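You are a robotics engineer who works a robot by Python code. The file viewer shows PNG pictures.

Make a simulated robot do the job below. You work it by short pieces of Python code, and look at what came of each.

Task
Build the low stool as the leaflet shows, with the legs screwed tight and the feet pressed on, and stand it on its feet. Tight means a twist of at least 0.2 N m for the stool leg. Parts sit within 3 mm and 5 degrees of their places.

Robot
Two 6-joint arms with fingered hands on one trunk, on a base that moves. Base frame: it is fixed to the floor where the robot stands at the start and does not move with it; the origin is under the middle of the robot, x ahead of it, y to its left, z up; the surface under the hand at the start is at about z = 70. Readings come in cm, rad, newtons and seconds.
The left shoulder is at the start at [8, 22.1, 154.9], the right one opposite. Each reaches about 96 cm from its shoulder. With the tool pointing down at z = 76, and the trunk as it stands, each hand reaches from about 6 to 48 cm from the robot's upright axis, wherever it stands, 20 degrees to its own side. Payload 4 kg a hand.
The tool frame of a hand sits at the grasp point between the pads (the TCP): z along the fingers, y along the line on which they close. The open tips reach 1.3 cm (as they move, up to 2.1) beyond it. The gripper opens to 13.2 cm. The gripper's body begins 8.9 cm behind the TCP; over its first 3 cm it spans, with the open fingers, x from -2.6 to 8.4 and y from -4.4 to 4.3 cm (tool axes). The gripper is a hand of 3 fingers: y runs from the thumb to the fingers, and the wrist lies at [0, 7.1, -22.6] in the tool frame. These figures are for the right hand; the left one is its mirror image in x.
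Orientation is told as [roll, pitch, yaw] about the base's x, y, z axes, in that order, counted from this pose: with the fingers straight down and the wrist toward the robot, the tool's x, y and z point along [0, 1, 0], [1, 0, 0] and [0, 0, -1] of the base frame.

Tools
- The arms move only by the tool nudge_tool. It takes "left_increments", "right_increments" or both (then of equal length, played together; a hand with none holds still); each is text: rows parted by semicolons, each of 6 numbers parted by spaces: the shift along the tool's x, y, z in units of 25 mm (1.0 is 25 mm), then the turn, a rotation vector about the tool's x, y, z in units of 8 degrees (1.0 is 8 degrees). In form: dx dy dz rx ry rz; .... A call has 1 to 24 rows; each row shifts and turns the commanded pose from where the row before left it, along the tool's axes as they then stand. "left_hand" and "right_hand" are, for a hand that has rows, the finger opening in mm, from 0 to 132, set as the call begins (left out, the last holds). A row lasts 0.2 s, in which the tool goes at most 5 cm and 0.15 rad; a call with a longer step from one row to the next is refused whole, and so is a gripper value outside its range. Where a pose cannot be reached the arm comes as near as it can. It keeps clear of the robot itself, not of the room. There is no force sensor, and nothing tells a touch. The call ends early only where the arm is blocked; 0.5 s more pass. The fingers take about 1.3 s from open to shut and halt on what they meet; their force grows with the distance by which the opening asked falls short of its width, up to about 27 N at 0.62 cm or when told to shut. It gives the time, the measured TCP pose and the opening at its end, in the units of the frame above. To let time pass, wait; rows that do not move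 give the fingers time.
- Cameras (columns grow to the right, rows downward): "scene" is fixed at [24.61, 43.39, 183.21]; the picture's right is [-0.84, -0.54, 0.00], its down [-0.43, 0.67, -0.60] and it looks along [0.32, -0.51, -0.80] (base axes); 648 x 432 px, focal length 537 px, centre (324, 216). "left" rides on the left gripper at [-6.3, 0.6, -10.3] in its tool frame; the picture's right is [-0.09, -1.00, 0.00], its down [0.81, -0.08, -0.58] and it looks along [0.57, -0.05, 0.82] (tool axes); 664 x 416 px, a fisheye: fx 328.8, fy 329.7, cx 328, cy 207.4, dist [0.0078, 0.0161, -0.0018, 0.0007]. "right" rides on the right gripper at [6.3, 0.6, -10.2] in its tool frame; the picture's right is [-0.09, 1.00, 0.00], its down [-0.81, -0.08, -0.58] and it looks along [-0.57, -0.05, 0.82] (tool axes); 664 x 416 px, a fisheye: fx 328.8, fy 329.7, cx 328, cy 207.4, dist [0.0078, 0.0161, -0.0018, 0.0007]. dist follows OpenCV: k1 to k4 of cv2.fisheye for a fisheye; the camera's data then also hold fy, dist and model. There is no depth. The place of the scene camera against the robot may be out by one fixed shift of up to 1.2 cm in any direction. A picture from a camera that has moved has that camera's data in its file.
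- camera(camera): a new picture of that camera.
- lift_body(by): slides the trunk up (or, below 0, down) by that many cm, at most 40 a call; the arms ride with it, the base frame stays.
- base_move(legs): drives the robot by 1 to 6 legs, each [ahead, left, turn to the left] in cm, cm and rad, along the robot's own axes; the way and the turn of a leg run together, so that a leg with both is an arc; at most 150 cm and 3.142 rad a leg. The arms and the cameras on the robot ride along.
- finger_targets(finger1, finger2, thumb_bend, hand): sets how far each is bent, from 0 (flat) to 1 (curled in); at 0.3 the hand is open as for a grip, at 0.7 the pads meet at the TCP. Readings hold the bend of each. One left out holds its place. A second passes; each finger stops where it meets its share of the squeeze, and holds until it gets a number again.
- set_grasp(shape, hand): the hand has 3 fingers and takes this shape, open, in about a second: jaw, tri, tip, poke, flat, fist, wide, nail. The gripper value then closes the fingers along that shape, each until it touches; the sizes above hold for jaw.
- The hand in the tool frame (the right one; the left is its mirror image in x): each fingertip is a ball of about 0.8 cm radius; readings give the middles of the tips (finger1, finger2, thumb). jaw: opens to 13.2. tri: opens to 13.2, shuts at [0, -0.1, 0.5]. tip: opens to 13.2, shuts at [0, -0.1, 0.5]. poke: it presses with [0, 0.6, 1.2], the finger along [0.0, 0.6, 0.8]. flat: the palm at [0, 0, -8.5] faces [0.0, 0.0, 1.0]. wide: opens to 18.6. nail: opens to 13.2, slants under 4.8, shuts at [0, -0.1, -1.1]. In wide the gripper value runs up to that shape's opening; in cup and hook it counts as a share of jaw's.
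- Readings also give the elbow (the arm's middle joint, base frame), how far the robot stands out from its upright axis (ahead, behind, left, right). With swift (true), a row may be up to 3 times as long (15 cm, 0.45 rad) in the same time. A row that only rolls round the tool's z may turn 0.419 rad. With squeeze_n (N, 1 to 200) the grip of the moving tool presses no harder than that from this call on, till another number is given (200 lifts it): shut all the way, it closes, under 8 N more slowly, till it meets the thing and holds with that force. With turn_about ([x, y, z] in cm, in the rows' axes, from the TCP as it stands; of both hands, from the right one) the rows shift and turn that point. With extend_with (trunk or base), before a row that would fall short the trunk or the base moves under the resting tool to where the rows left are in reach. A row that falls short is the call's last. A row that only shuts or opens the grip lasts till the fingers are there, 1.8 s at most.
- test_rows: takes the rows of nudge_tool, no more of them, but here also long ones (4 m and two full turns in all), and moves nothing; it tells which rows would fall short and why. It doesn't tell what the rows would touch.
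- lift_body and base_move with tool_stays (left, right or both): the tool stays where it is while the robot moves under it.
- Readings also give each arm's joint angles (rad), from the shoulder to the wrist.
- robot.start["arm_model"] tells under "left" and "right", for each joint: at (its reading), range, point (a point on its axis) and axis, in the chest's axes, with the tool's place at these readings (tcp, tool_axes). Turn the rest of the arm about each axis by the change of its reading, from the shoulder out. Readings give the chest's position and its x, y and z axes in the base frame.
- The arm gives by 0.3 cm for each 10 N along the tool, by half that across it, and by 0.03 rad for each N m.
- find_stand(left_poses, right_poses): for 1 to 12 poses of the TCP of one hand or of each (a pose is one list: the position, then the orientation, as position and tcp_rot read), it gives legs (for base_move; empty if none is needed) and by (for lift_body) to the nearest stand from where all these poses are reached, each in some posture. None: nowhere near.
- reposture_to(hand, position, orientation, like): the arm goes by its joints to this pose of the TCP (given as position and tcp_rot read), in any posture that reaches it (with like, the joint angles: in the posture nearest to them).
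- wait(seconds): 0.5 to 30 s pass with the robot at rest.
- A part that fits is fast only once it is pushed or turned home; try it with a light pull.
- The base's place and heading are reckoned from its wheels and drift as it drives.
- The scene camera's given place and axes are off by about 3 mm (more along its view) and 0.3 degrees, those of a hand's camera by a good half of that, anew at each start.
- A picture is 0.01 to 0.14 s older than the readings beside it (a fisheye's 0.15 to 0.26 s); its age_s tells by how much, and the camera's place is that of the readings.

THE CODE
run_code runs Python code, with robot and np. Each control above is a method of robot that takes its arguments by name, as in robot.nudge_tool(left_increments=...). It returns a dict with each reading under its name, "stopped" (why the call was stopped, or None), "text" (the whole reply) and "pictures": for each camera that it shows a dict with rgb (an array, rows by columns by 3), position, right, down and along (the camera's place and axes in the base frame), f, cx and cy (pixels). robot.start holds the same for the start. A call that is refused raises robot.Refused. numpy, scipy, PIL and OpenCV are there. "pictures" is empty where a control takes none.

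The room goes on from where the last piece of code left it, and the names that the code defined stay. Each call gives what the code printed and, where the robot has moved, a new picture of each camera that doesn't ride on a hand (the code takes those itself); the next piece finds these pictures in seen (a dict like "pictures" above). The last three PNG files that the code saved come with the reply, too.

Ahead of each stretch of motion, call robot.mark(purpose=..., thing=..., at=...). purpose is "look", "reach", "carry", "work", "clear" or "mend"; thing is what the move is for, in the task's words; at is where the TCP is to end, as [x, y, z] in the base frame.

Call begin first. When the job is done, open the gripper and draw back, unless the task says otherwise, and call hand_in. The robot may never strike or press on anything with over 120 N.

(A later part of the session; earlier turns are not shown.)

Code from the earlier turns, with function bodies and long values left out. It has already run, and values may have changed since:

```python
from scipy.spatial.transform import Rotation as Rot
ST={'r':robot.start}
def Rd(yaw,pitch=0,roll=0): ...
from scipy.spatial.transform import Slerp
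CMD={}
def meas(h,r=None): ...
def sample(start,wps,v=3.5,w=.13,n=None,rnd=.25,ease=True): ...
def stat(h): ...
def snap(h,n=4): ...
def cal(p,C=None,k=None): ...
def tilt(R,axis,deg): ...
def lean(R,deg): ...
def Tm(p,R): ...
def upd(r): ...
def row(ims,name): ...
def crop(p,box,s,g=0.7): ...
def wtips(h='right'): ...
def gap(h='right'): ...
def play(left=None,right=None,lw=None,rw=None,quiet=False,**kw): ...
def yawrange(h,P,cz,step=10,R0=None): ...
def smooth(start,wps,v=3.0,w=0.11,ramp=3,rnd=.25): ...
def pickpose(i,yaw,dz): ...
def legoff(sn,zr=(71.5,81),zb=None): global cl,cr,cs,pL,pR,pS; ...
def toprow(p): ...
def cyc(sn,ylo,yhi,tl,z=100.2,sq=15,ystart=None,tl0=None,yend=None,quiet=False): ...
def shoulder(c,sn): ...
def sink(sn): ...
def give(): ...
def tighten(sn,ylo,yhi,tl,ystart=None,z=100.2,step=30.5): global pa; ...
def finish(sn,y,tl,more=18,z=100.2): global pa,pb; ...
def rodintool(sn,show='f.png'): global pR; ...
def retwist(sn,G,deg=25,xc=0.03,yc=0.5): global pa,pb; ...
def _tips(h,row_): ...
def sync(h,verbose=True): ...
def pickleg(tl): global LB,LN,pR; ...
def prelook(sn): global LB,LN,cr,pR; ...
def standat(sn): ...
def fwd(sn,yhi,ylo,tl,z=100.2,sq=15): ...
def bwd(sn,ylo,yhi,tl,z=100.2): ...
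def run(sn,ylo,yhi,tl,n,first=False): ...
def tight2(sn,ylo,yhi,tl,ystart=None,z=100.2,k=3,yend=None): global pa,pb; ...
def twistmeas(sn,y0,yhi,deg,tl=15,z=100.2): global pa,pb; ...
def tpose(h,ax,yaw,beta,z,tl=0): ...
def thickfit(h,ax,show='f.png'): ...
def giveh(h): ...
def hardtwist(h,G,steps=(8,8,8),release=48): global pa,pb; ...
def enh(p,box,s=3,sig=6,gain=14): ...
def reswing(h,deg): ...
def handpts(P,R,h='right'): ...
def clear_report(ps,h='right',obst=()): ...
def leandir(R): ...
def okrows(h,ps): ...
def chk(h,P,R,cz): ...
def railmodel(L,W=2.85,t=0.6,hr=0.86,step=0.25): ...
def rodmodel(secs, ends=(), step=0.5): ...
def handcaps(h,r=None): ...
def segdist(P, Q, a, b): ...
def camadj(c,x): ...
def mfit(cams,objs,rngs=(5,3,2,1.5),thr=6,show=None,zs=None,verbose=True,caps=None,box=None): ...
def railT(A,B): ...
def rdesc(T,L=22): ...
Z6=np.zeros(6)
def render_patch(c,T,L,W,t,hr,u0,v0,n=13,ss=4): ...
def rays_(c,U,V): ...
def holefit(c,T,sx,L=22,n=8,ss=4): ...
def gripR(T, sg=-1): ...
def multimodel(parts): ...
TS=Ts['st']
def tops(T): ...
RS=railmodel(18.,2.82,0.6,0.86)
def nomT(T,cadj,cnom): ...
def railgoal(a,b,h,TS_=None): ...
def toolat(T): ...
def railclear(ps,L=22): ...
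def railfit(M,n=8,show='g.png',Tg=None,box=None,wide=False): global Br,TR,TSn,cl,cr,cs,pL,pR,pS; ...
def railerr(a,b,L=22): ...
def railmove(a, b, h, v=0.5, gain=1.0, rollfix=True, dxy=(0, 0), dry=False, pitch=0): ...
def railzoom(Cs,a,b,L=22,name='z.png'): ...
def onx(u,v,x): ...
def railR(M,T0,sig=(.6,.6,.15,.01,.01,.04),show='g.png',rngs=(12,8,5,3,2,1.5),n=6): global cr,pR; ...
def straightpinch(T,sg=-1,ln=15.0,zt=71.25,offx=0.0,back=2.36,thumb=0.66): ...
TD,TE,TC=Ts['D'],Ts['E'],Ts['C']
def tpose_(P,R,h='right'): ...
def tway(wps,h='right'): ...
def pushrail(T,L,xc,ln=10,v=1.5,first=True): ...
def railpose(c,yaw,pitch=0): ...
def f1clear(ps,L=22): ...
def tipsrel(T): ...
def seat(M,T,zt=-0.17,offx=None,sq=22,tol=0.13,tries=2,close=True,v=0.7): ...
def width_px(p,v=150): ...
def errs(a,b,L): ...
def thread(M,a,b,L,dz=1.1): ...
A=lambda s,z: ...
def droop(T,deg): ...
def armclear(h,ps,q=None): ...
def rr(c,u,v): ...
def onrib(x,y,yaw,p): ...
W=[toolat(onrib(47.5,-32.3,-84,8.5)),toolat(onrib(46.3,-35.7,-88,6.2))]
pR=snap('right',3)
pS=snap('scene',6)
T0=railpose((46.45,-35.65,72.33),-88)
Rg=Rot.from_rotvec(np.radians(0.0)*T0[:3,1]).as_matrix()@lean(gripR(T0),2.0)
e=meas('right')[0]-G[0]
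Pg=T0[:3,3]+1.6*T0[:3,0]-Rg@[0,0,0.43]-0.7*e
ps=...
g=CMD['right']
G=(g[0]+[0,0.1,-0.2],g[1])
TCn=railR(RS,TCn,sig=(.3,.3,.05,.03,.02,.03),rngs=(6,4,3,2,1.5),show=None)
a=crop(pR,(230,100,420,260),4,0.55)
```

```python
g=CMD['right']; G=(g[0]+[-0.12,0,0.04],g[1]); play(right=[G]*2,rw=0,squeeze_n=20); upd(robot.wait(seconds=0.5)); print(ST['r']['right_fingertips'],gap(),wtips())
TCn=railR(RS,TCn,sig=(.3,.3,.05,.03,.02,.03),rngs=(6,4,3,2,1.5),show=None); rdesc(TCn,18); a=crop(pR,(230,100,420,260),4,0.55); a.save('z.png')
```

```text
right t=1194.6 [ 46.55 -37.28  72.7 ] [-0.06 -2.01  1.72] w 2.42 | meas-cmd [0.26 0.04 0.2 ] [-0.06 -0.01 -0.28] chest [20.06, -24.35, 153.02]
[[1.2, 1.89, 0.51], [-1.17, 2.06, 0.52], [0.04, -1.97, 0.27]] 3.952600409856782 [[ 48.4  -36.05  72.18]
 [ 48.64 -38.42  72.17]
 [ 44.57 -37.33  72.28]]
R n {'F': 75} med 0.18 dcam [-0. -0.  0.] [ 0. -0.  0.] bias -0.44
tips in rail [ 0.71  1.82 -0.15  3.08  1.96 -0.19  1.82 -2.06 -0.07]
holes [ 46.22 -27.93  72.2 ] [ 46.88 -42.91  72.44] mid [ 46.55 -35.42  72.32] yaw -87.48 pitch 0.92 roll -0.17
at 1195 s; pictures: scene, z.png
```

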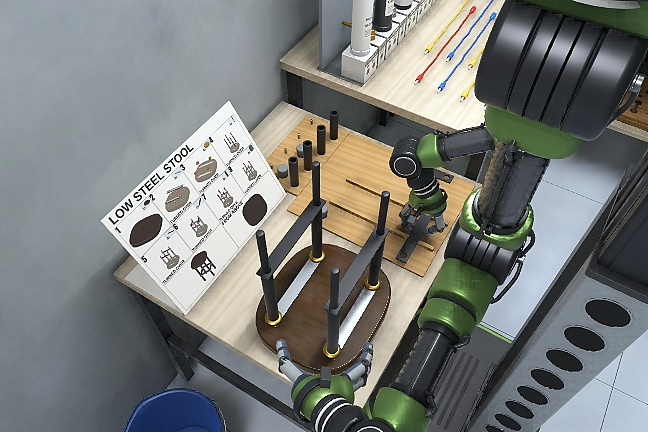

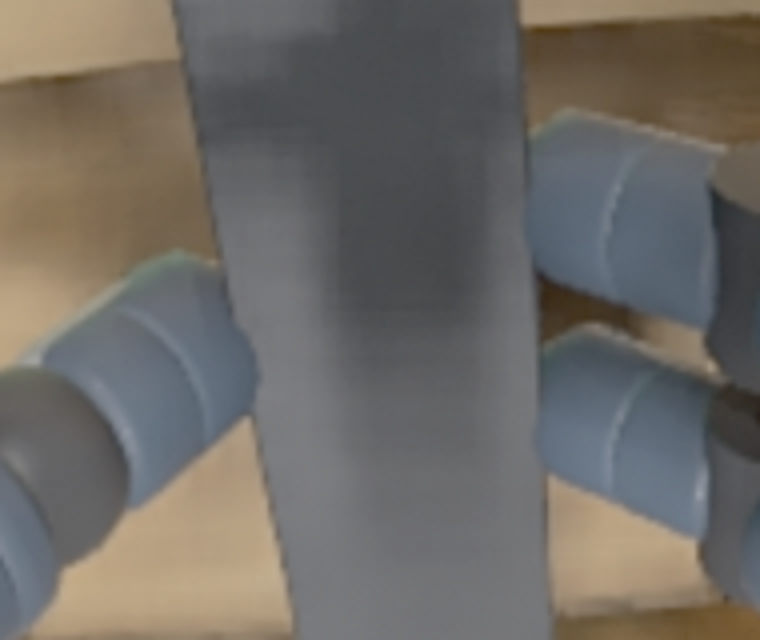

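```python
robot.mark(purpose='carry',thing='short rail',at=[53.6,2.9,95.0])
Br=np.linalg.inv(Tm(*meas('right')))@TCn; g=CMD['right']; R1=Rot.from_rotvec(np.radians(3)*TCn[:3,1]).as_matrix()@g[1]
ps=sample(g,[(g[0]+[0,0,1.3],R1)],v=0.45,w=.03); play(right=ps+[ps[-1]]); upd(robot.wait(seconds=0.5)); print(ST['r']['right_fingertips'],gap())
T1=railR(RS,droop(Tm(*meas('right'))@Br,-3),sig=(.1,.1,.1,.03,.04,.02),n=3,show=None,rngs=(6,4,2,1.5)); rdesc(T1,18); row([a,crop(pR,(230,100,420,260),4,0.55)],'z.png')
```

```text
right t=1196.4 [ 46.3  -37.33  73.88] [ 2.46 -1.95  1.72] w 2.39 | meas-cmd [ 0.01 -0.01  0.08] [-0.54  0.01 -0.19] chest [20.05, -24.37, 153.02]
[[1.2, 1.89, 0.51], [-1.17, 2.06, 0.52], [0.04, -1.97, 0.27]] 3.952600409856782
R n {'F': 80} med 0.17 dcam [-0. -0. -0.] [ 0. -0. -0.] bias -0.42
tips in rail [ 0.56  1.78 -0.15  2.93  1.93 -0.3   1.69 -2.09 -0.14]
holes [ 46.05 -28.06  73.54] [ 46.67 -43.05  73.77] mid [ 46.36 -35.55  73.65] yaw -87.61 pitch 0.90 roll -0.41
at 1197 s; pictures: scene, z.png
```

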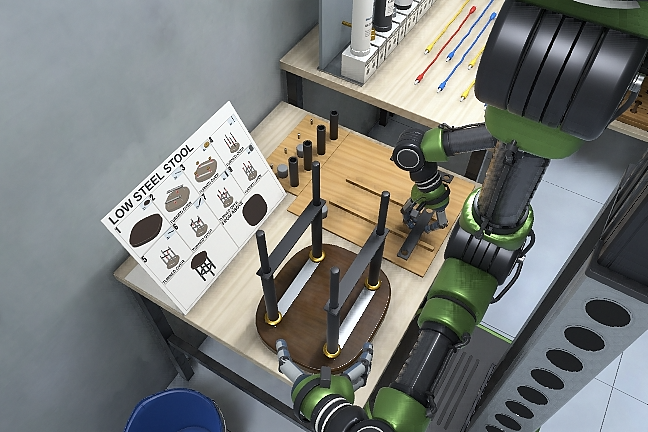

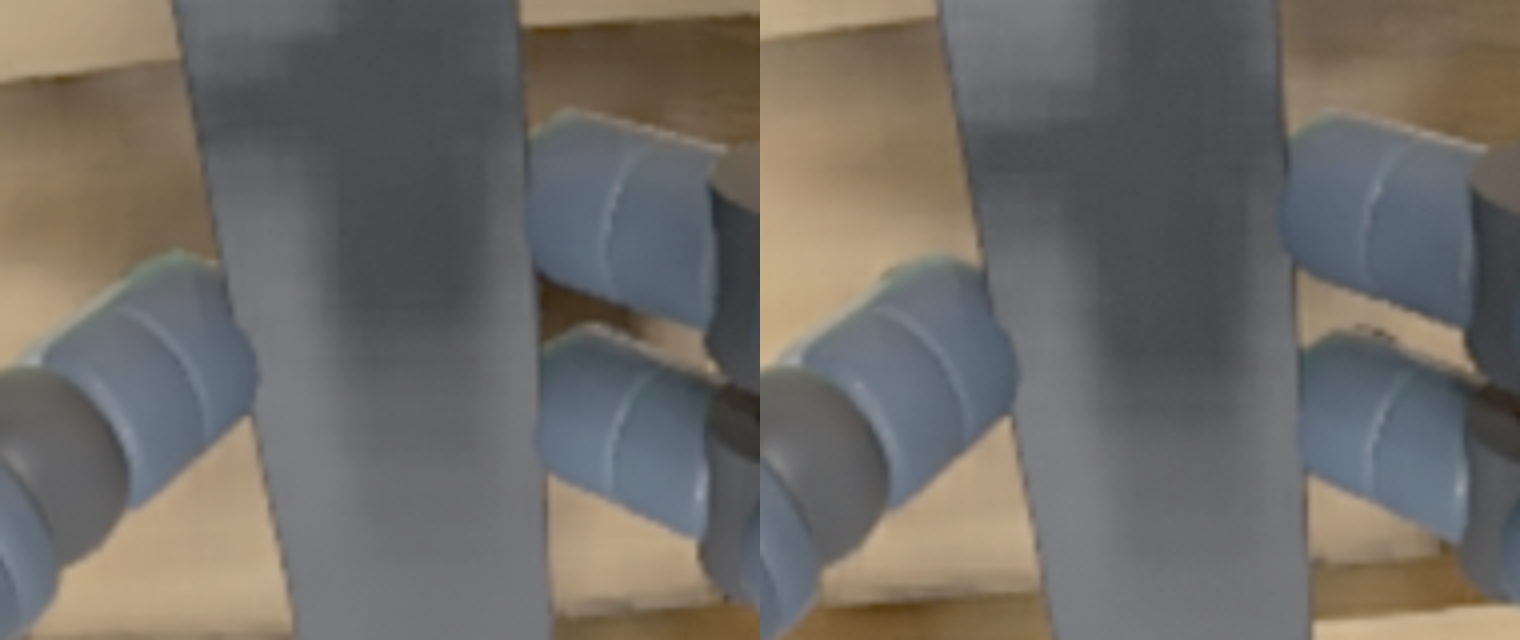

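```python
import inspect
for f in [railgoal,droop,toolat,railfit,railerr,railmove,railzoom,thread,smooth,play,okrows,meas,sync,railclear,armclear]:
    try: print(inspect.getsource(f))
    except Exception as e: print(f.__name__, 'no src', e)
print(meas('right')); print(stat('right'))
```

```text
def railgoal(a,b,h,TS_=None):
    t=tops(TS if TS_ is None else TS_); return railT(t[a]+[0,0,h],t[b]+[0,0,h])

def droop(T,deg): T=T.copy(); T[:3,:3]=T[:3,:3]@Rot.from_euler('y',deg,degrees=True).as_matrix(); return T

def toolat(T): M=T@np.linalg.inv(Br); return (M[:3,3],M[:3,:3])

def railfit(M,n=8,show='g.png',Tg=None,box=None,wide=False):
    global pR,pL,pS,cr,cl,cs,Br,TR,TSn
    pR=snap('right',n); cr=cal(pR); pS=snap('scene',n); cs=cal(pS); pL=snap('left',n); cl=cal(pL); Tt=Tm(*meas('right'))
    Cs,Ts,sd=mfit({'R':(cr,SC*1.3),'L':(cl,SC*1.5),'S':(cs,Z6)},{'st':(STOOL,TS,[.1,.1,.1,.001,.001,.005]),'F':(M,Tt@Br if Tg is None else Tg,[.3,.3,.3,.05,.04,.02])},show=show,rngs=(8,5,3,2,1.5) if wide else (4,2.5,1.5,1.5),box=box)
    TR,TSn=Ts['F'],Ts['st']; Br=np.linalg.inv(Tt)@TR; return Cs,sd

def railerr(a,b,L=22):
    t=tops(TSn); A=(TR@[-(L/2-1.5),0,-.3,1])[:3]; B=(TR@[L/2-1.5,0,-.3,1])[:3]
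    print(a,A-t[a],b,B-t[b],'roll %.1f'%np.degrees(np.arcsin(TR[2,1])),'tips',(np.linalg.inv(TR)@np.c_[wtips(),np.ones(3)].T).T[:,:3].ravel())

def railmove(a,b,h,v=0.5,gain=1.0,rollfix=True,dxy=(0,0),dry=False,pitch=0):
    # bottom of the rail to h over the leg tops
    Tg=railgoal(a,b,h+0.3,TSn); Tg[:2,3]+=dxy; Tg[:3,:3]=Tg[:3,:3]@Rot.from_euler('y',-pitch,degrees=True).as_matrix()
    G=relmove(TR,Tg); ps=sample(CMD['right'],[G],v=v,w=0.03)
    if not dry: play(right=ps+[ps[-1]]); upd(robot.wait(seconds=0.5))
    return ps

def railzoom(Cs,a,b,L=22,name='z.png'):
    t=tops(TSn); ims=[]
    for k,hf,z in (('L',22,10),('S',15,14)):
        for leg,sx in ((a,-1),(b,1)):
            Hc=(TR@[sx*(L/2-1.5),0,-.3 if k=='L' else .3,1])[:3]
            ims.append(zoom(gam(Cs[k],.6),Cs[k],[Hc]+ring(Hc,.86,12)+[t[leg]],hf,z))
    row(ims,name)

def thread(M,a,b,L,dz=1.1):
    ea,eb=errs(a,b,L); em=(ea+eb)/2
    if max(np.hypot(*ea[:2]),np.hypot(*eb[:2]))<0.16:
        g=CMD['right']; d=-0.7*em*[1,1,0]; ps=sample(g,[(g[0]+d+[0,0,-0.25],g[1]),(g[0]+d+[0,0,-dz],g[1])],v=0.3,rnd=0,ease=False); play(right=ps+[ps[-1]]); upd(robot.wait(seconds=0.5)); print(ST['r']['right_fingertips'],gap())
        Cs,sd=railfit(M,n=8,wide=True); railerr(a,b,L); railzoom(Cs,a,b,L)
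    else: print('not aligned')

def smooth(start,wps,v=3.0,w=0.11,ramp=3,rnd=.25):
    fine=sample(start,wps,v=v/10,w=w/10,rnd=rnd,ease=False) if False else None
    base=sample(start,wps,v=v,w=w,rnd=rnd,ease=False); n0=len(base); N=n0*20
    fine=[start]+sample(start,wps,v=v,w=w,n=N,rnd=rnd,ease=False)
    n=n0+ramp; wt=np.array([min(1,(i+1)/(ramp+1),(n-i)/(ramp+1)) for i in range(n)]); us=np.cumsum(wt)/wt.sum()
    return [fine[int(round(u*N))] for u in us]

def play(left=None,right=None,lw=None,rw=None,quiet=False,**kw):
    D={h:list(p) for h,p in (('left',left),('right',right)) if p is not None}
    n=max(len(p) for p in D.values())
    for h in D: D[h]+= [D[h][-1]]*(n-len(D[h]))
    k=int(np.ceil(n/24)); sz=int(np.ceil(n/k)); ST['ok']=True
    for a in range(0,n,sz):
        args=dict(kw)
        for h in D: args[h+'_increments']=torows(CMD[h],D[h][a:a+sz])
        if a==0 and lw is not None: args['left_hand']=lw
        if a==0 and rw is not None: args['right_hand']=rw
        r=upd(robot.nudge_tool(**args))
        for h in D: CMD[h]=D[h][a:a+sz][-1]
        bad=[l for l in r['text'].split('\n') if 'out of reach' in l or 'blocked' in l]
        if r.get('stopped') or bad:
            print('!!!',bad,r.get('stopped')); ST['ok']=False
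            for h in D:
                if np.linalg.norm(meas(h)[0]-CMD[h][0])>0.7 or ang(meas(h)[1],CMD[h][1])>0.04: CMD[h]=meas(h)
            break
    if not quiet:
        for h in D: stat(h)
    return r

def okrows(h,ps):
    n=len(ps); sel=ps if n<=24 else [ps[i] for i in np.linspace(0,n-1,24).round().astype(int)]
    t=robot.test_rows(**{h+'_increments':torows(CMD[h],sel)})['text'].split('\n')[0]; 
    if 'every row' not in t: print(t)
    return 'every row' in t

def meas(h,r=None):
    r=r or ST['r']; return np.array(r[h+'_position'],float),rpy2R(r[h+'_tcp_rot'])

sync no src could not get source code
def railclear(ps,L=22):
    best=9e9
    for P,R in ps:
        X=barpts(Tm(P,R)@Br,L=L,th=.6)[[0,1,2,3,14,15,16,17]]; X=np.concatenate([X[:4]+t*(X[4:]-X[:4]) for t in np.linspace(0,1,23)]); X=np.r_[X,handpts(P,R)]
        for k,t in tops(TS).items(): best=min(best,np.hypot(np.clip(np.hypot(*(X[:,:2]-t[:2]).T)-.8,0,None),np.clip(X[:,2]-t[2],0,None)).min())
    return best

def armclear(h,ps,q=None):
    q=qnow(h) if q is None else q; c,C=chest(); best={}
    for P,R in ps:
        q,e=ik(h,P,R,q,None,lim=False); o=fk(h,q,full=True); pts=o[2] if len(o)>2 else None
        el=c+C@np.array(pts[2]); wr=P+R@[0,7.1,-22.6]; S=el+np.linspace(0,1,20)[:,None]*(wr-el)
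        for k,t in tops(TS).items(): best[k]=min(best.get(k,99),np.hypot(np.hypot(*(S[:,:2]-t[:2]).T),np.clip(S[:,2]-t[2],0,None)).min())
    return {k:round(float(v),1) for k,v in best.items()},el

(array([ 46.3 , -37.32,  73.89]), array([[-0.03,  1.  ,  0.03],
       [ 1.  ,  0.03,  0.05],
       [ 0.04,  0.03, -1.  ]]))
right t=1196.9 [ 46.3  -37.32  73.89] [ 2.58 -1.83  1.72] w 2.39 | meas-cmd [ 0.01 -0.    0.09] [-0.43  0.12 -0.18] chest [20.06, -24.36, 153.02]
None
at 1197 s; pictures: none, as the robot has not moved
```

```python
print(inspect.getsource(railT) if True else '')
Br=np.linalg.inv(Tm(*meas('right')))@T1
print(Br)
G=toolat(droop(railgoal('s4','s3',2.1),0.7)); print(G[0],np.degrees(Rot.from_matrix(G[1]).as_euler('xyz')))
g=CMD['right']
Rm=lambda u: Rot.from_rotvec(u*Rot.from_matrix(G[1]@g[1].T).as_rotvec()).as_matrix()@g[1]
ps=smooth(g,[(g[0]+[0.5,0,4],g[1]),(np.array((53,-36,88.)),Rm(.7)),(np.array((54,-31,107.)),G[1]),(np.array((54,-22,112.)),G[1]),(G[0]+[0,-5,2.2],G[1]),G],v=3,w=.12,ramp=4,rnd=.4)
print(len(ps),okrows('right',ps),railclear(ps,18),armclear('right',ps))
for P,R in ps: print(P, np.degrees(np.arctan2(R[1,1],R[0,1])).round(1))
# camera clearance when lowered
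Gl=(G[0]-[0,0,14.5],G[1]); print(Gl[0]); 
X=handpts(*Gl)
for k,t in tops(TS).items():
    m=X[:,2]<t[2]+.3; print(k,np.hypot(*(X[m,:2]-t[:2]).T).min()-.8)
```

```text
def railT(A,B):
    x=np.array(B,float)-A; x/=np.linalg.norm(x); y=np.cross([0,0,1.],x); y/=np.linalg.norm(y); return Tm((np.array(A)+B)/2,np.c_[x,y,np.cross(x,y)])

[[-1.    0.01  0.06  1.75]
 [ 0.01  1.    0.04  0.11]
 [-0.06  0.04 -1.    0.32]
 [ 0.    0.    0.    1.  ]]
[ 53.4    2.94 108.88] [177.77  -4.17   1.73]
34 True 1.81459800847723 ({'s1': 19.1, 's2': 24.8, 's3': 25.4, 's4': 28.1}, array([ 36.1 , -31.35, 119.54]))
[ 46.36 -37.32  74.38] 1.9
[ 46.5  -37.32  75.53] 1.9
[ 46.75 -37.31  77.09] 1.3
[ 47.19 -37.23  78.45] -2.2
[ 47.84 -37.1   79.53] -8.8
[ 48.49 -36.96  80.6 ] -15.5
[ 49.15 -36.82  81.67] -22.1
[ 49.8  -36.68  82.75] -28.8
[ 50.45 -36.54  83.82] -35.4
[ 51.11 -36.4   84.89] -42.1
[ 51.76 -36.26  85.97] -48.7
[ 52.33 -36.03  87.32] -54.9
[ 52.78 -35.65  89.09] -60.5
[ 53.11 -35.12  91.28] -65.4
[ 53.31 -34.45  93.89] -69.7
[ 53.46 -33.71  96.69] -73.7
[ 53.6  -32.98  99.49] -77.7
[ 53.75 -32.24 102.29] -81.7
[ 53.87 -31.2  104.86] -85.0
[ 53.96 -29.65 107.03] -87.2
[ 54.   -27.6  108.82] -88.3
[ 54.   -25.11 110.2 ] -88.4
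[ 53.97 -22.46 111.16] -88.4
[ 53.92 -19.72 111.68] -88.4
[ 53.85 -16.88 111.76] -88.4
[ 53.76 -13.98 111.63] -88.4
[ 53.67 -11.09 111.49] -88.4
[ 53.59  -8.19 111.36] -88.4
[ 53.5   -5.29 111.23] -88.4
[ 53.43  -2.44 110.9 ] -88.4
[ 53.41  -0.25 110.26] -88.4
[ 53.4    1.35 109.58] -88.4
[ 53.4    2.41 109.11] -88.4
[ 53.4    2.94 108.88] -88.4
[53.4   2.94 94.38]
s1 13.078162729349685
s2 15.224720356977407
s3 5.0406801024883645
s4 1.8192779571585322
at 1197 s; pictures: scene
```

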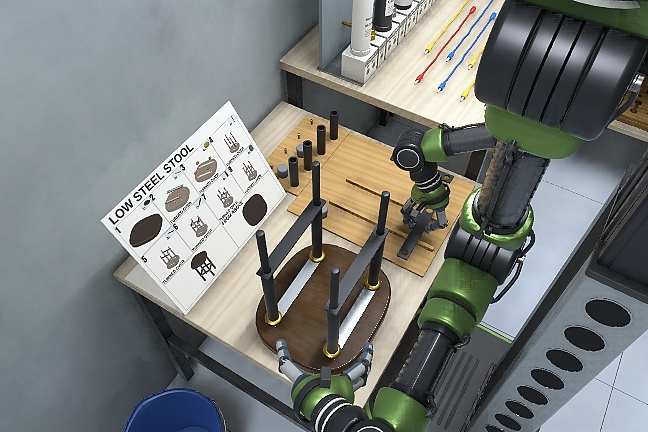

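```python
PL,RLh=meas('left'); 
try: XL=handpts(PL,RLh,h='left')
except Exception as e: print(e); XL=None
print(ST['r']['left_fingertips'] if 'left_fingertips' in ST['r'] else None)
lt=np.array([PL+RLh@np.array(v) for v in ([0,7.5,.5],[0,-7.5,.5],[0,8,-5],[0,-8,-5],[-8.4,0,-10],[0,0,-9])]); print(lt)
print(min(np.linalg.norm(handpts(*Gl)[:,None]-lt[None],axis=2).min(),np.linalg.norm(handpts(*G)[:,None]-lt[None],axis=2).min()))
```

```text
[[-1.18, 7.04, 0.45], [1.21, 7.09, 0.44], [0.03, -7.19, 0.38]]
[[ 37.04   8.7   97.91]
 [ 50.23  15.73  99.11]
 [ 34.23  12.39 100.91]
 [ 48.3   19.89 102.19]
 [ 37.42  24.08  97.34]
 [ 39.54  19.   103.76]]
6.7900487302028
at 1197 s; pictures: none, as the robot has not moved
```

```python
robot.mark(purpose='carry',thing='short rail',at=[round(float(v),1) for v in G[0]])
play(right=ps+[ps[-1]]); upd(robot.wait(seconds=0.5)); print(ST['ok'],gap())
Cs,sd=railfit(RS,wide=True); railerr('s4','s3',18); railzoom(Cs,'s4','s3',18)
```

```text
right t=1205.2 [ 53.55   3.08 108.88] [  4.13  -2.35 -88.29] w 2.38 | meas-cmd [0.15 0.14 0.  ] [-0.13  0.05  0.14] chest [20.09, -24.23, 153.06]
True 3.851577598854786
R n {'st': 131, 'F': 78} med 0.18 dcam [-0.2   0.01 -0.2 ] [-0.12 -0.18 -0.11] bias -0.16
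L n {'st': 460, 'F': 89} med 0.17 dcam [ 0.04  0.2  -0.18] [-0.15  0.05 -0.19] bias -0.23
S n {'st': 347, 'F': 78} med 0.22 dcam [ 0. -0.  0.] [0. 0. 0.] bias -0.10
s4 [0.26 0.26 1.62] s3 [0.27 0.32 2.13] roll 1.0 tips [ 0.78  1.97 -0.36  3.14  1.93 -0.58  1.93 -1.9  -0.33]
at 1206 s; pictures: scene, g.png, z.png
```

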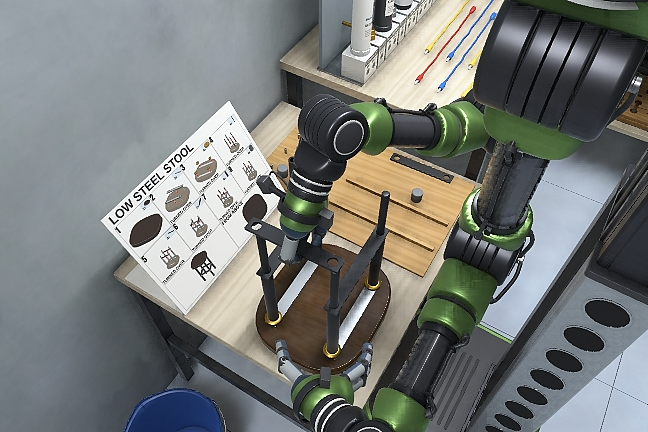

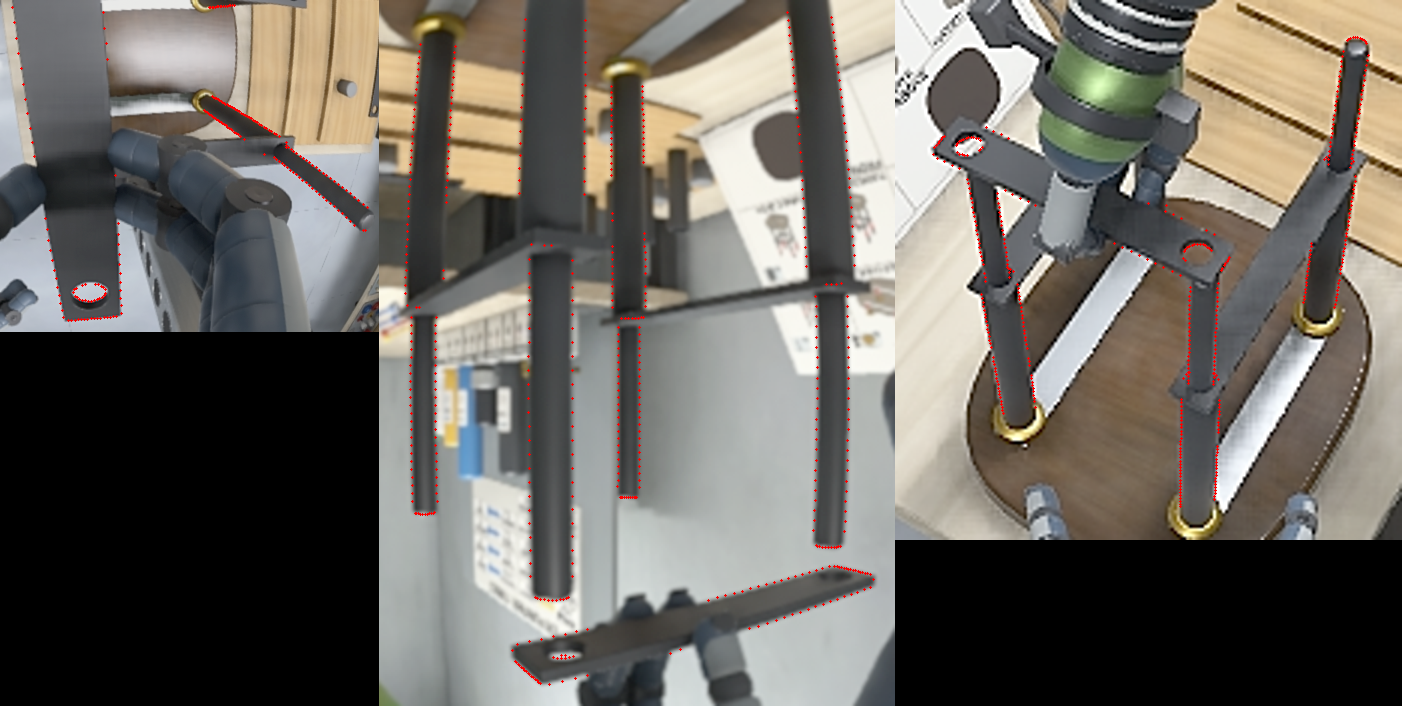

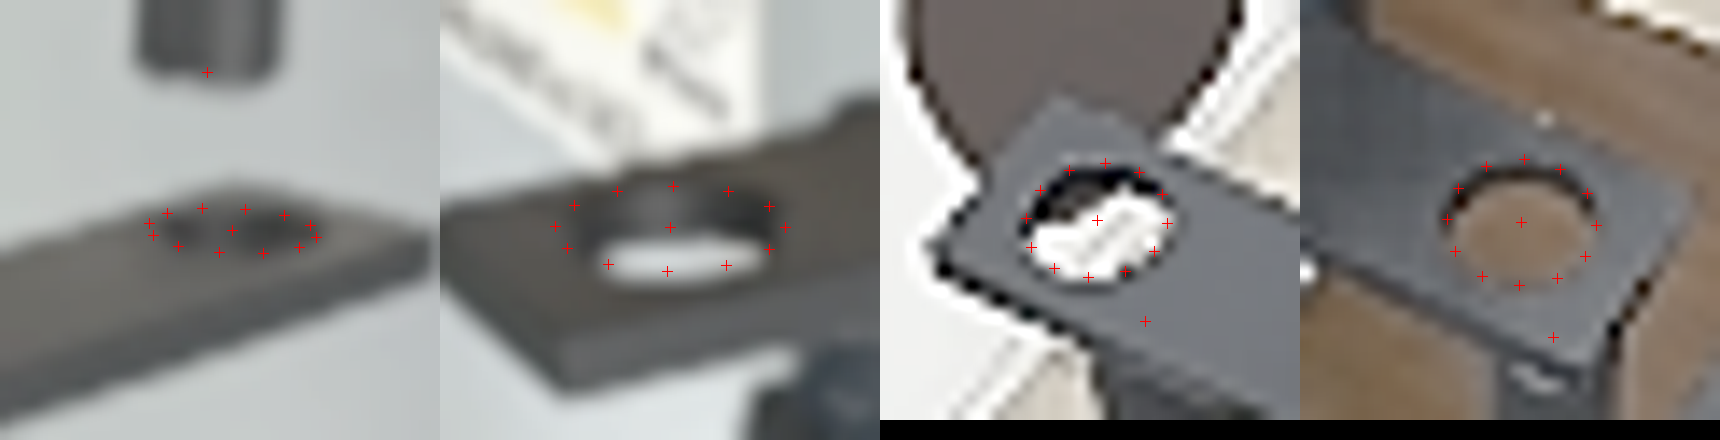

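```python
railmove('s4','s3',0.5); print(gap())
Cs,sd=railfit(RS,wide=True); railerr('s4','s3',18); railzoom(Cs,'s4','s3',18)
```

```text
right t=1207.2 [ 53.19   2.79 107.46] [  6.07  -1.32 -88.41] w 2.43 | meas-cmd [0.06 0.15 0.03] [-0.07  0.04 -0.15] chest [20.08, -24.24, 153.06]
3.851577598854786
R n {'st': 147, 'F': 67} med 0.15 dcam [-0.38 -0.04 -0.44] [-0.21 -0.08  0.19] bias -0.04
L n {'st': 437, 'F': 71} med 0.18 dcam [ 0.05  0.3  -0.2 ] [-0.13  0.03 -0.23] bias -0.21
S n {'st': 332, 'F': 75} med 0.25 dcam [ 0. -0.  0.] [ 0. -0.  0.] bias -0.15
s4 [-0.14 -0.04  0.58] s3 [-0.14  0.04  0.48] roll 0.5 tips [ 0.61  1.96 -0.36  2.97  1.92 -0.57  1.76 -1.91 -0.29]
at 1208 s; pictures: scene, g.png, z.png
```

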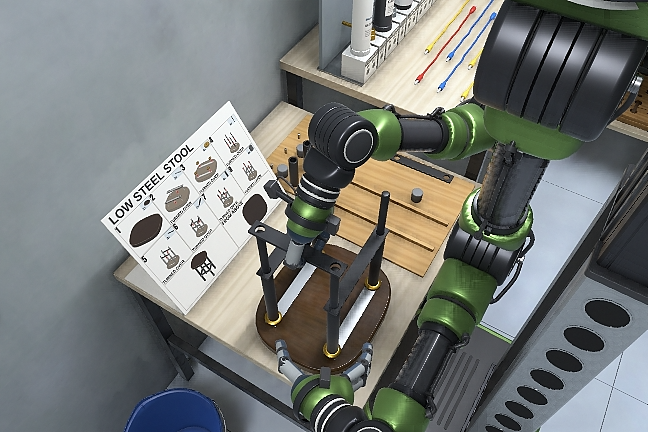

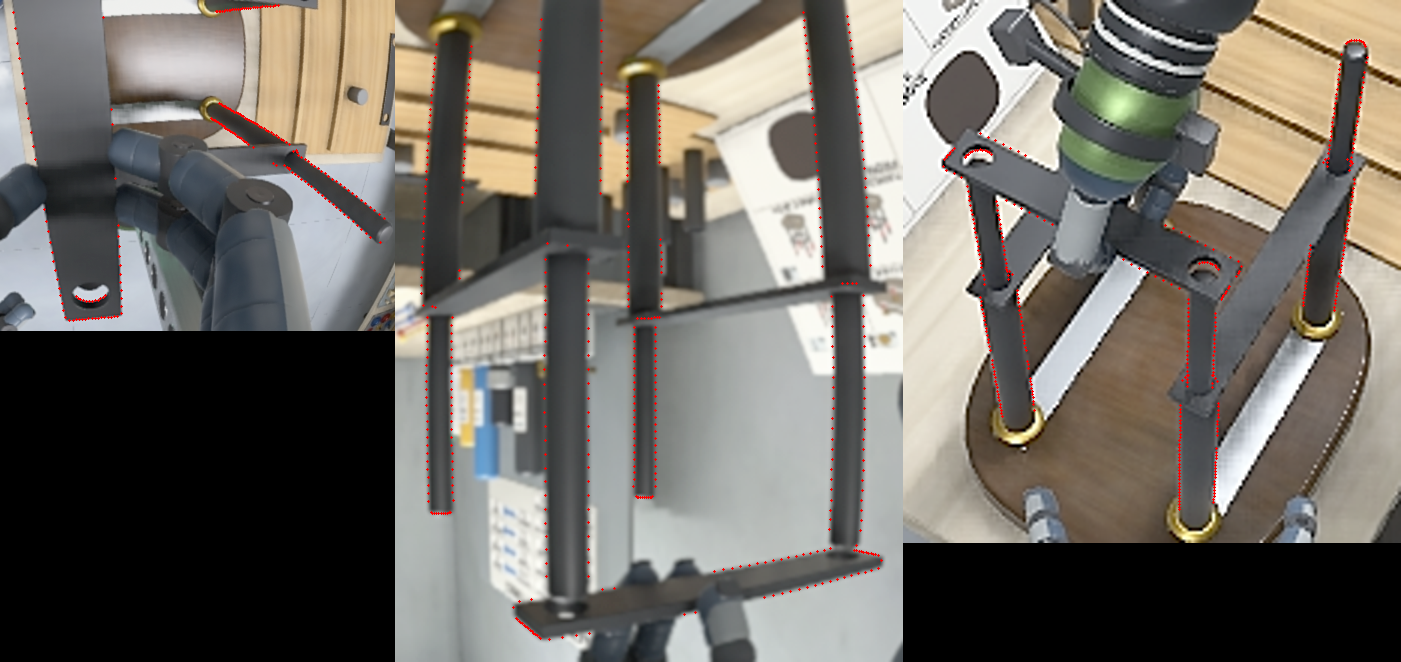

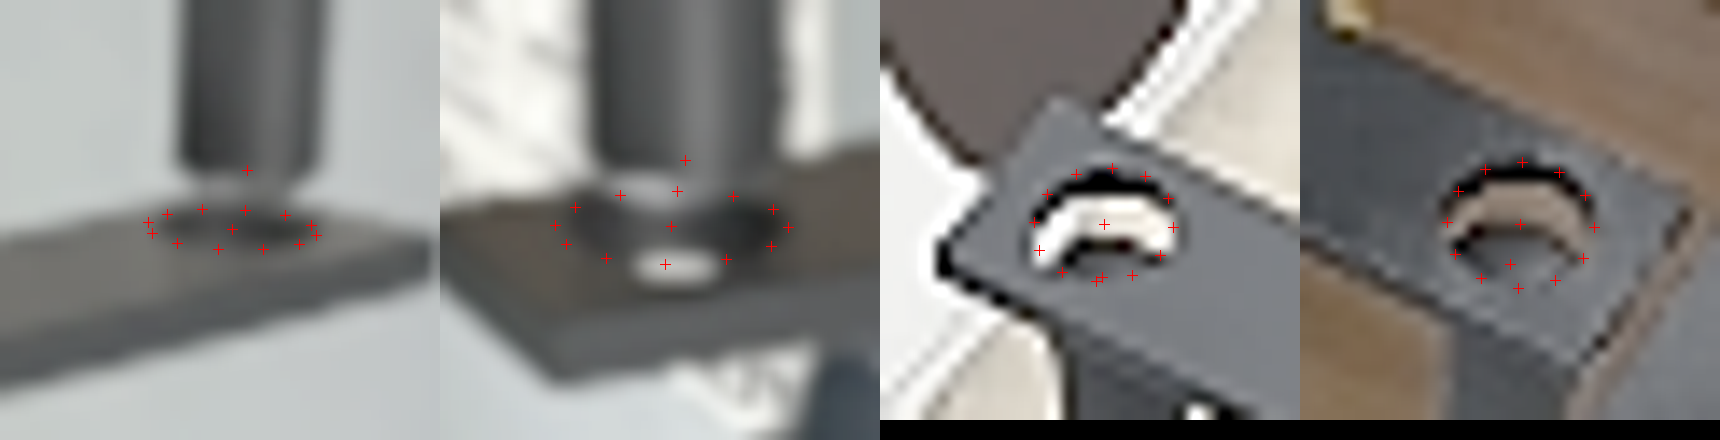

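```python
thread(RS,'s4','s3',18)
```

```text
right t=1208.8 [ 53.32   2.78 106.32] [  6.13  -1.26 -88.46] w 2.45 | meas-cmd [ 0.09  0.14 -0.01] [-0.01 -0.02 -0.2 ] chest [20.09, -24.23, 153.06]
[[1.2, 1.89, 0.51], [-1.17, 1.86, 0.48], [0.01, -2.02, 0.4]] 3.896158364337877
R n {'st': 152, 'F': 54} med 0.20 dcam [-0.34 -0.02 -0.16] [-0.14 -0.14 -0.17] bias -0.09
L n {'st': 428, 'F': 57} med 0.19 dcam [ 0.05  0.1  -0.24] [-0.38  0.01 -0.2 ] bias -0.20
S n {'st': 321, 'F': 65} med 0.23 dcam [ 0. -0.  0.] [0. 0. 0.] bias -0.12
s4 [ 0.01 -0.05 -0.7 ] s3 [ 0.01 -0.02 -0.78] roll 0.5 tips [ 0.63  1.97 -0.28  2.99  1.91 -0.5   1.78 -1.95 -0.35]
at 1209 s; pictures: scene, g.png, z.png
```

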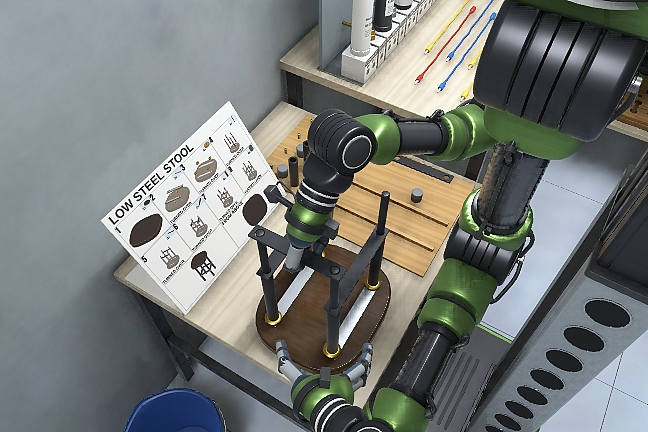

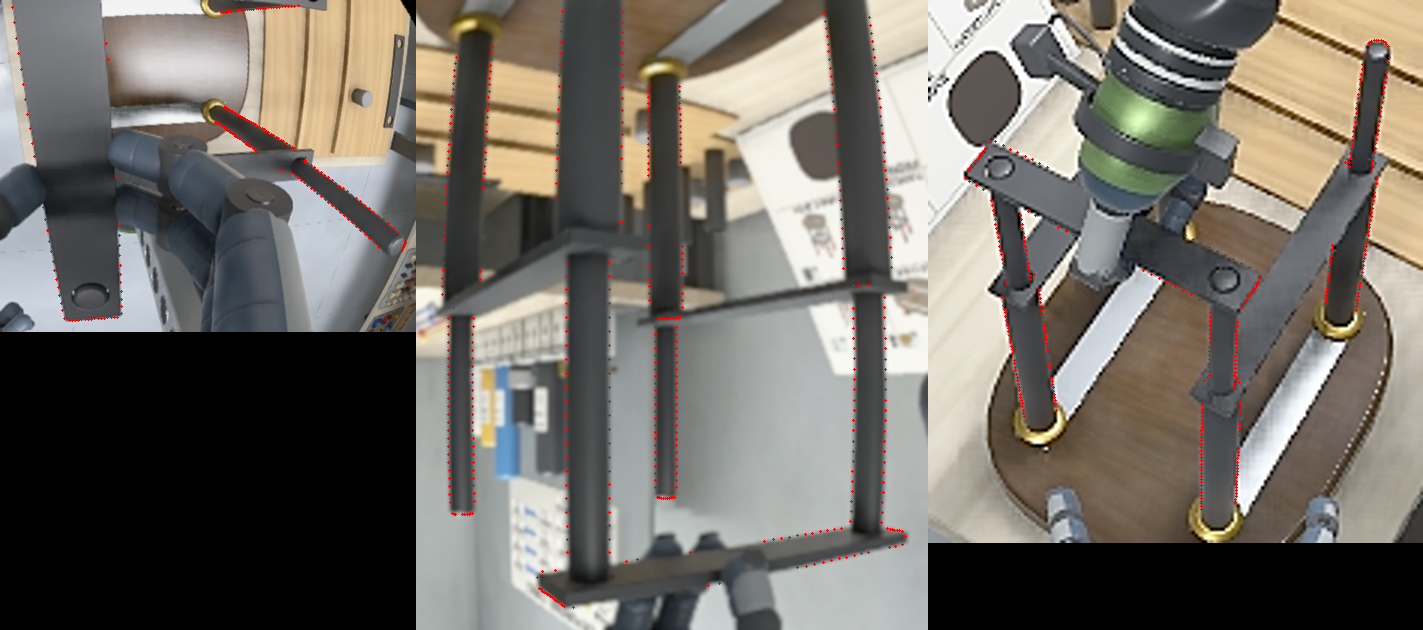

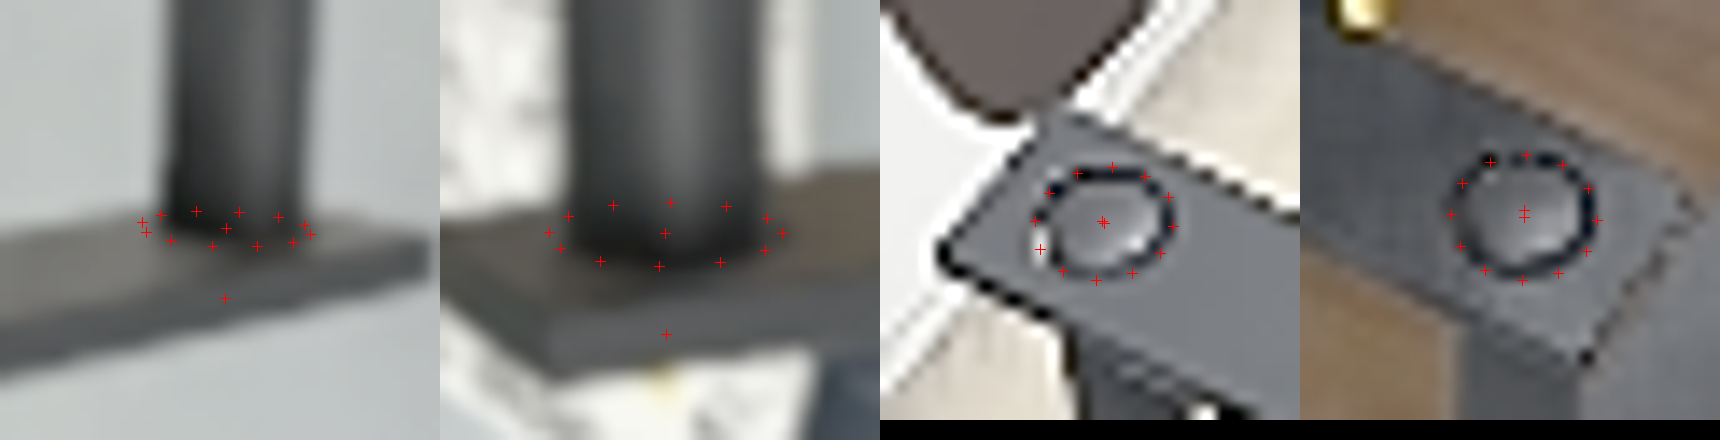

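```python
g=CMD['right']; Gl=(g[0]+[0,0,-11.55],g[1])
X=handpts(*Gl); t=tops(TSn)['s4']; print([round(float(np.hypot(*(x[:2]-t[:2]))-.8),2) for x in X], (np.linalg.inv(Tm(*Gl))@np.r_[t,1]))
ps=smooth(g,[Gl],v=1.0,ramp=3,rnd=0); print(len(ps),okrows('right',ps))
if okrows('right',ps):
    robot.mark(purpose='carry',thing='short rail',at=[round(float(v),1) for v in Gl[0]])
    play(right=ps+[ps[-1]]); upd(robot.wait(seconds=0.5)); print(gap())
    Cs,sd=railfit(RS,wide=True); railerr('s4','s3',18)
```

```text
[8.48, 9.28, 9.05, 11.13, 10.89, 2.52, 2.04, 16.18, 8.83, 17.29, 11.32] [ 10.65  -0.05 -10.81   1.  ]
15 True
right t=1212.9 [53.4   2.68 94.86] [  6.25  -1.26 -88.41] w 2.43 | meas-cmd [0.17 0.04 0.08] [-0.01 -0.13 -0.14] chest [20.0, -24.32, 153.21]
3.9701542791181303
R n {'st': 96, 'F': 26} med 0.11 dcam [-0.23 -0.15 -0.18] [-0.12 -0.11  0.03] bias 0.21
L n {'st': 325, 'F': 24} med 0.15 dcam [ 0.08  0.19 -0.17] [-0.17 -0.03 -0.19] bias -0.17
S n {'st': 264, 'F': 29} med 0.28 dcam [ 0. -0.  0.] [0. 0. 0.] bias -0.10
s4 [  0.08   0.02 -12.34] s3 [  0.08  -0.02 -12.2 ] roll 0.6 tips [ 0.57  1.91 -0.1   3.02  2.02 -0.3   1.84 -2.01 -0.22]
at 1213 s; pictures: scene, g.png
```

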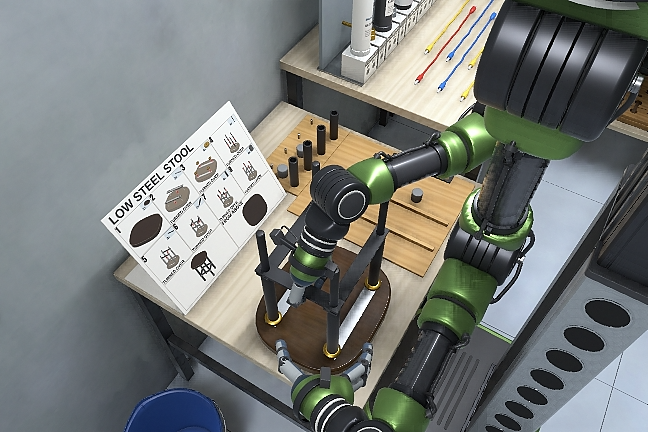

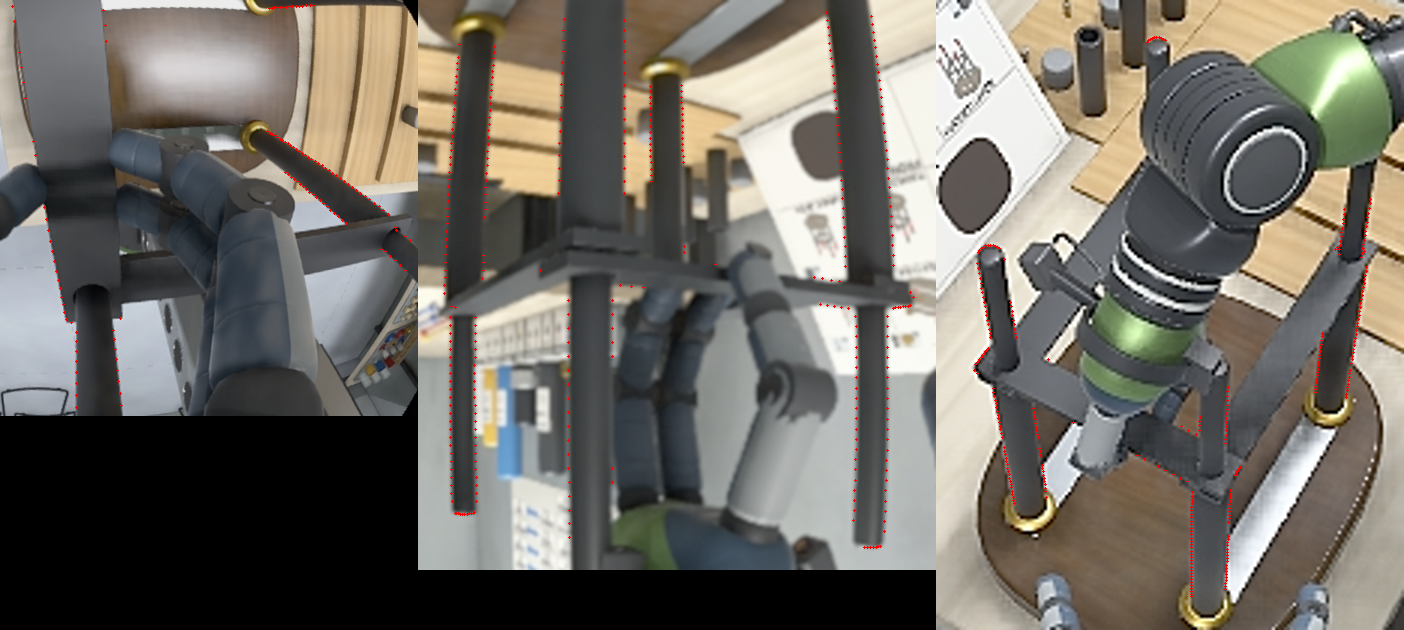

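```python
g=CMD['right']; up=(g[0]+[0.3,0,15.5],g[1])
ps=smooth(g,[(g[0]+[0.2,0,4],g[1]),up],v=2.2,ramp=3,rnd=.3)
if okrows('right',ps):
    robot.mark(purpose='clear',thing='short rail',at=[round(float(v),1) for v in up[0]])
    play(right=[g]*3+ps,rw=42); upd(robot.wait(seconds=0.5))
    pL=snap('left',8); pS=snap('scene',8); pR=snap('right',8)
    row([crop(pL,(130,20,560,400),2,.6),crop(pS,(230,150,420,380),3,.7)],'z.png')
```

```text
right t=1217.5 [ 53.65   2.9  110.18] [  6.13  -1.2  -88.46] w 4.17 | meas-cmd [ 0.12  0.26 -0.1 ] [ 0.05 -0.02 -0.2 ] chest [20.03, -24.3, 153.21]
at 1218 s; pictures: scene, z.png
```

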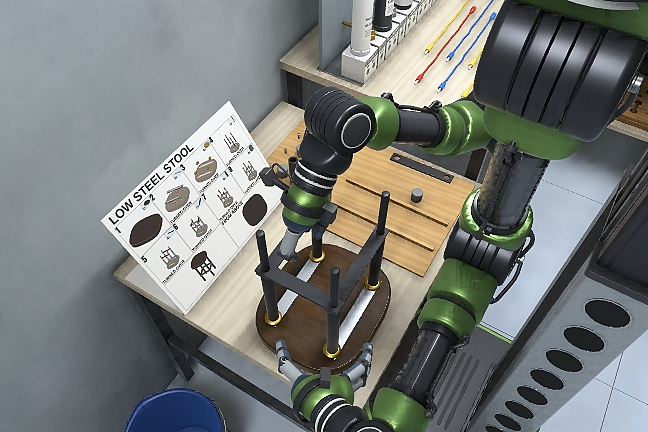

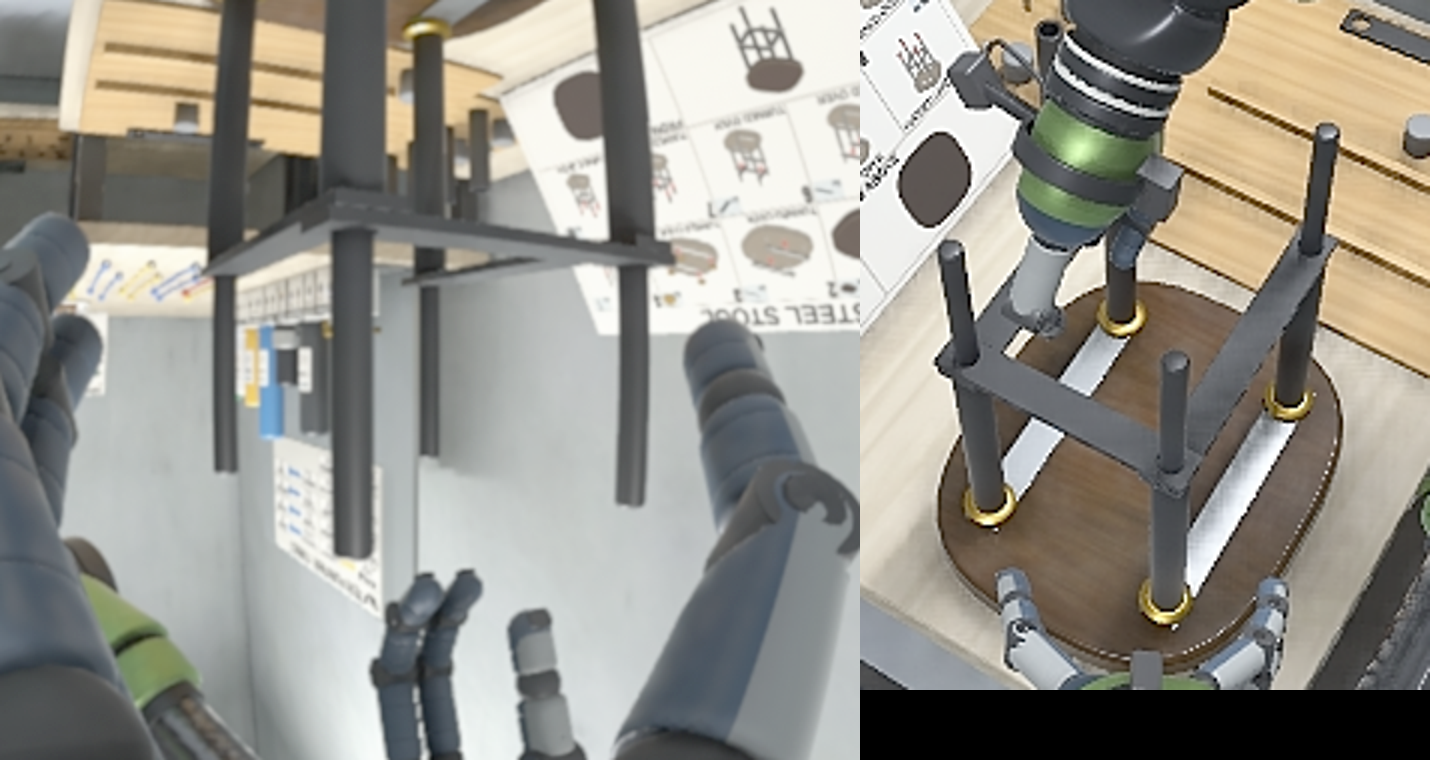

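```python
print(TE, rdesc(TE,18))
```

```text
holes [ 48.25 -57.92  71.1 ] [ 63.22 -57.12  71.1 ] mid [ 55.73 -57.52  71.1 ] yaw 3.05 pitch -0.02 roll 0.00
[[  1.    -0.05   0.    55.73]
 [  0.05   1.     0.   -57.52]
 [ -0.     0.     1.    71.1 ]
 [  0.     0.     0.     1.  ]] None
at 1218 s; pictures: none, as the robot has not moved
```

```python
cz=153.2
for P in [(55.7,-53,72),(55.5,-49,72),(67.5,-53,72.2),(52,-54,72.2),(38,-54.5,71.5),(38,-54.5,76),(42,-45,90),(50,-30,108),(53,-16,109),(53,-16,95)]:
    print(P,yawrange('right',np.array(P,float),cz),[chk('right',P,R,cz) for R in (Rd(-87),lean(Rd(-87),-8),tilt(Rd(-87),[0,1,0],5),tilt(Rd(-87),[0,1,0],-5))])
cs=cal(pS)
Cs,Ts,sd=mfit({'S':(cs,Z6)},{'F':(RS,TE,[.4,.4,.01,.001,.001,.04])},show='g.png',rngs=(3,2,1.5)); rdesc(Ts['F'],18)
row([crop(pS,(330,90,520,270),5,.7),crop(pL,(130,20,400,200),4,.6)],'z.png')
```

```text
(55.7, -53, 72) |#########|#########|#########|#########|# [' 0.58(4) ', ' 0.49(4) ', ' 0.61(4) ', ' 0.55(4) ']
(55.5, -49, 72) |#########|#########|#########|#########|# [' 0.63(4) ', ' 0.54(4) ', ' 0.67(4) ', ' 0.60(4) ']
(67.5, -53, 72.2) |#########|#xxxxxxxx|xxxxxxxx#|########5|# [' 0.09(2)X', ' 0.03(2)X', ' 0.45(2) ', ' 0.12(2)X']
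(52, -54, 72.2) |#########|#########|#########|#########|# [' 0.52(4) ', ' 0.43(4) ', ' 0.55(4) ', ' 0.50(4) ']
(38, -54.5, 71.5) |#########|#########|#########|#########|# [' 0.41(4) ', ' 0.29(4) ', ' 0.42(4) ', ' 0.40(4) ']
(38, -54.5, 76) |#########|#########|#########|#########|# [' 0.28(4) ', ' 0.15(4) ', ' 0.29(4) ', ' 0.27(4) ']
(42, -45, 90) |#########|####44444|4444444##|#########|# [' 0.25(4) ', ' 0.10(4) ', ' 0.30(4) ', ' 0.20(4) ']
(50, -30, 108) |###55####|###444444|444444444|444444###|# [' 0.18(2) ', ' 0.18(2) ', ' 0.14(2) ', ' 0.15(4) ']
(53, -16, 109) |#####5###|####44444|444444444|4444444##|# [' 0.35(4) ', ' 0.39(2) ', ' 0.38(2) ', ' 0.30(4) ']
(53, -16, 95) |#####5###|#######44|444444444|4444#####|# [' 0.71(4) ', ' 0.72(2) ', ' 0.70(2) ', ' 0.64(4) ']
S n {'F': 96} med 0.19 dcam [-0. -0. -0.] [ 0. -0. -0.] bias -0.08
holes [ 48.11 -57.93  71.1 ] [ 63.09 -57.18  71.1 ] mid [ 55.6  -57.55  71.1 ] yaw 2.86 pitch -0.02 roll 0.00
at 1218 s; pictures: g.png
```

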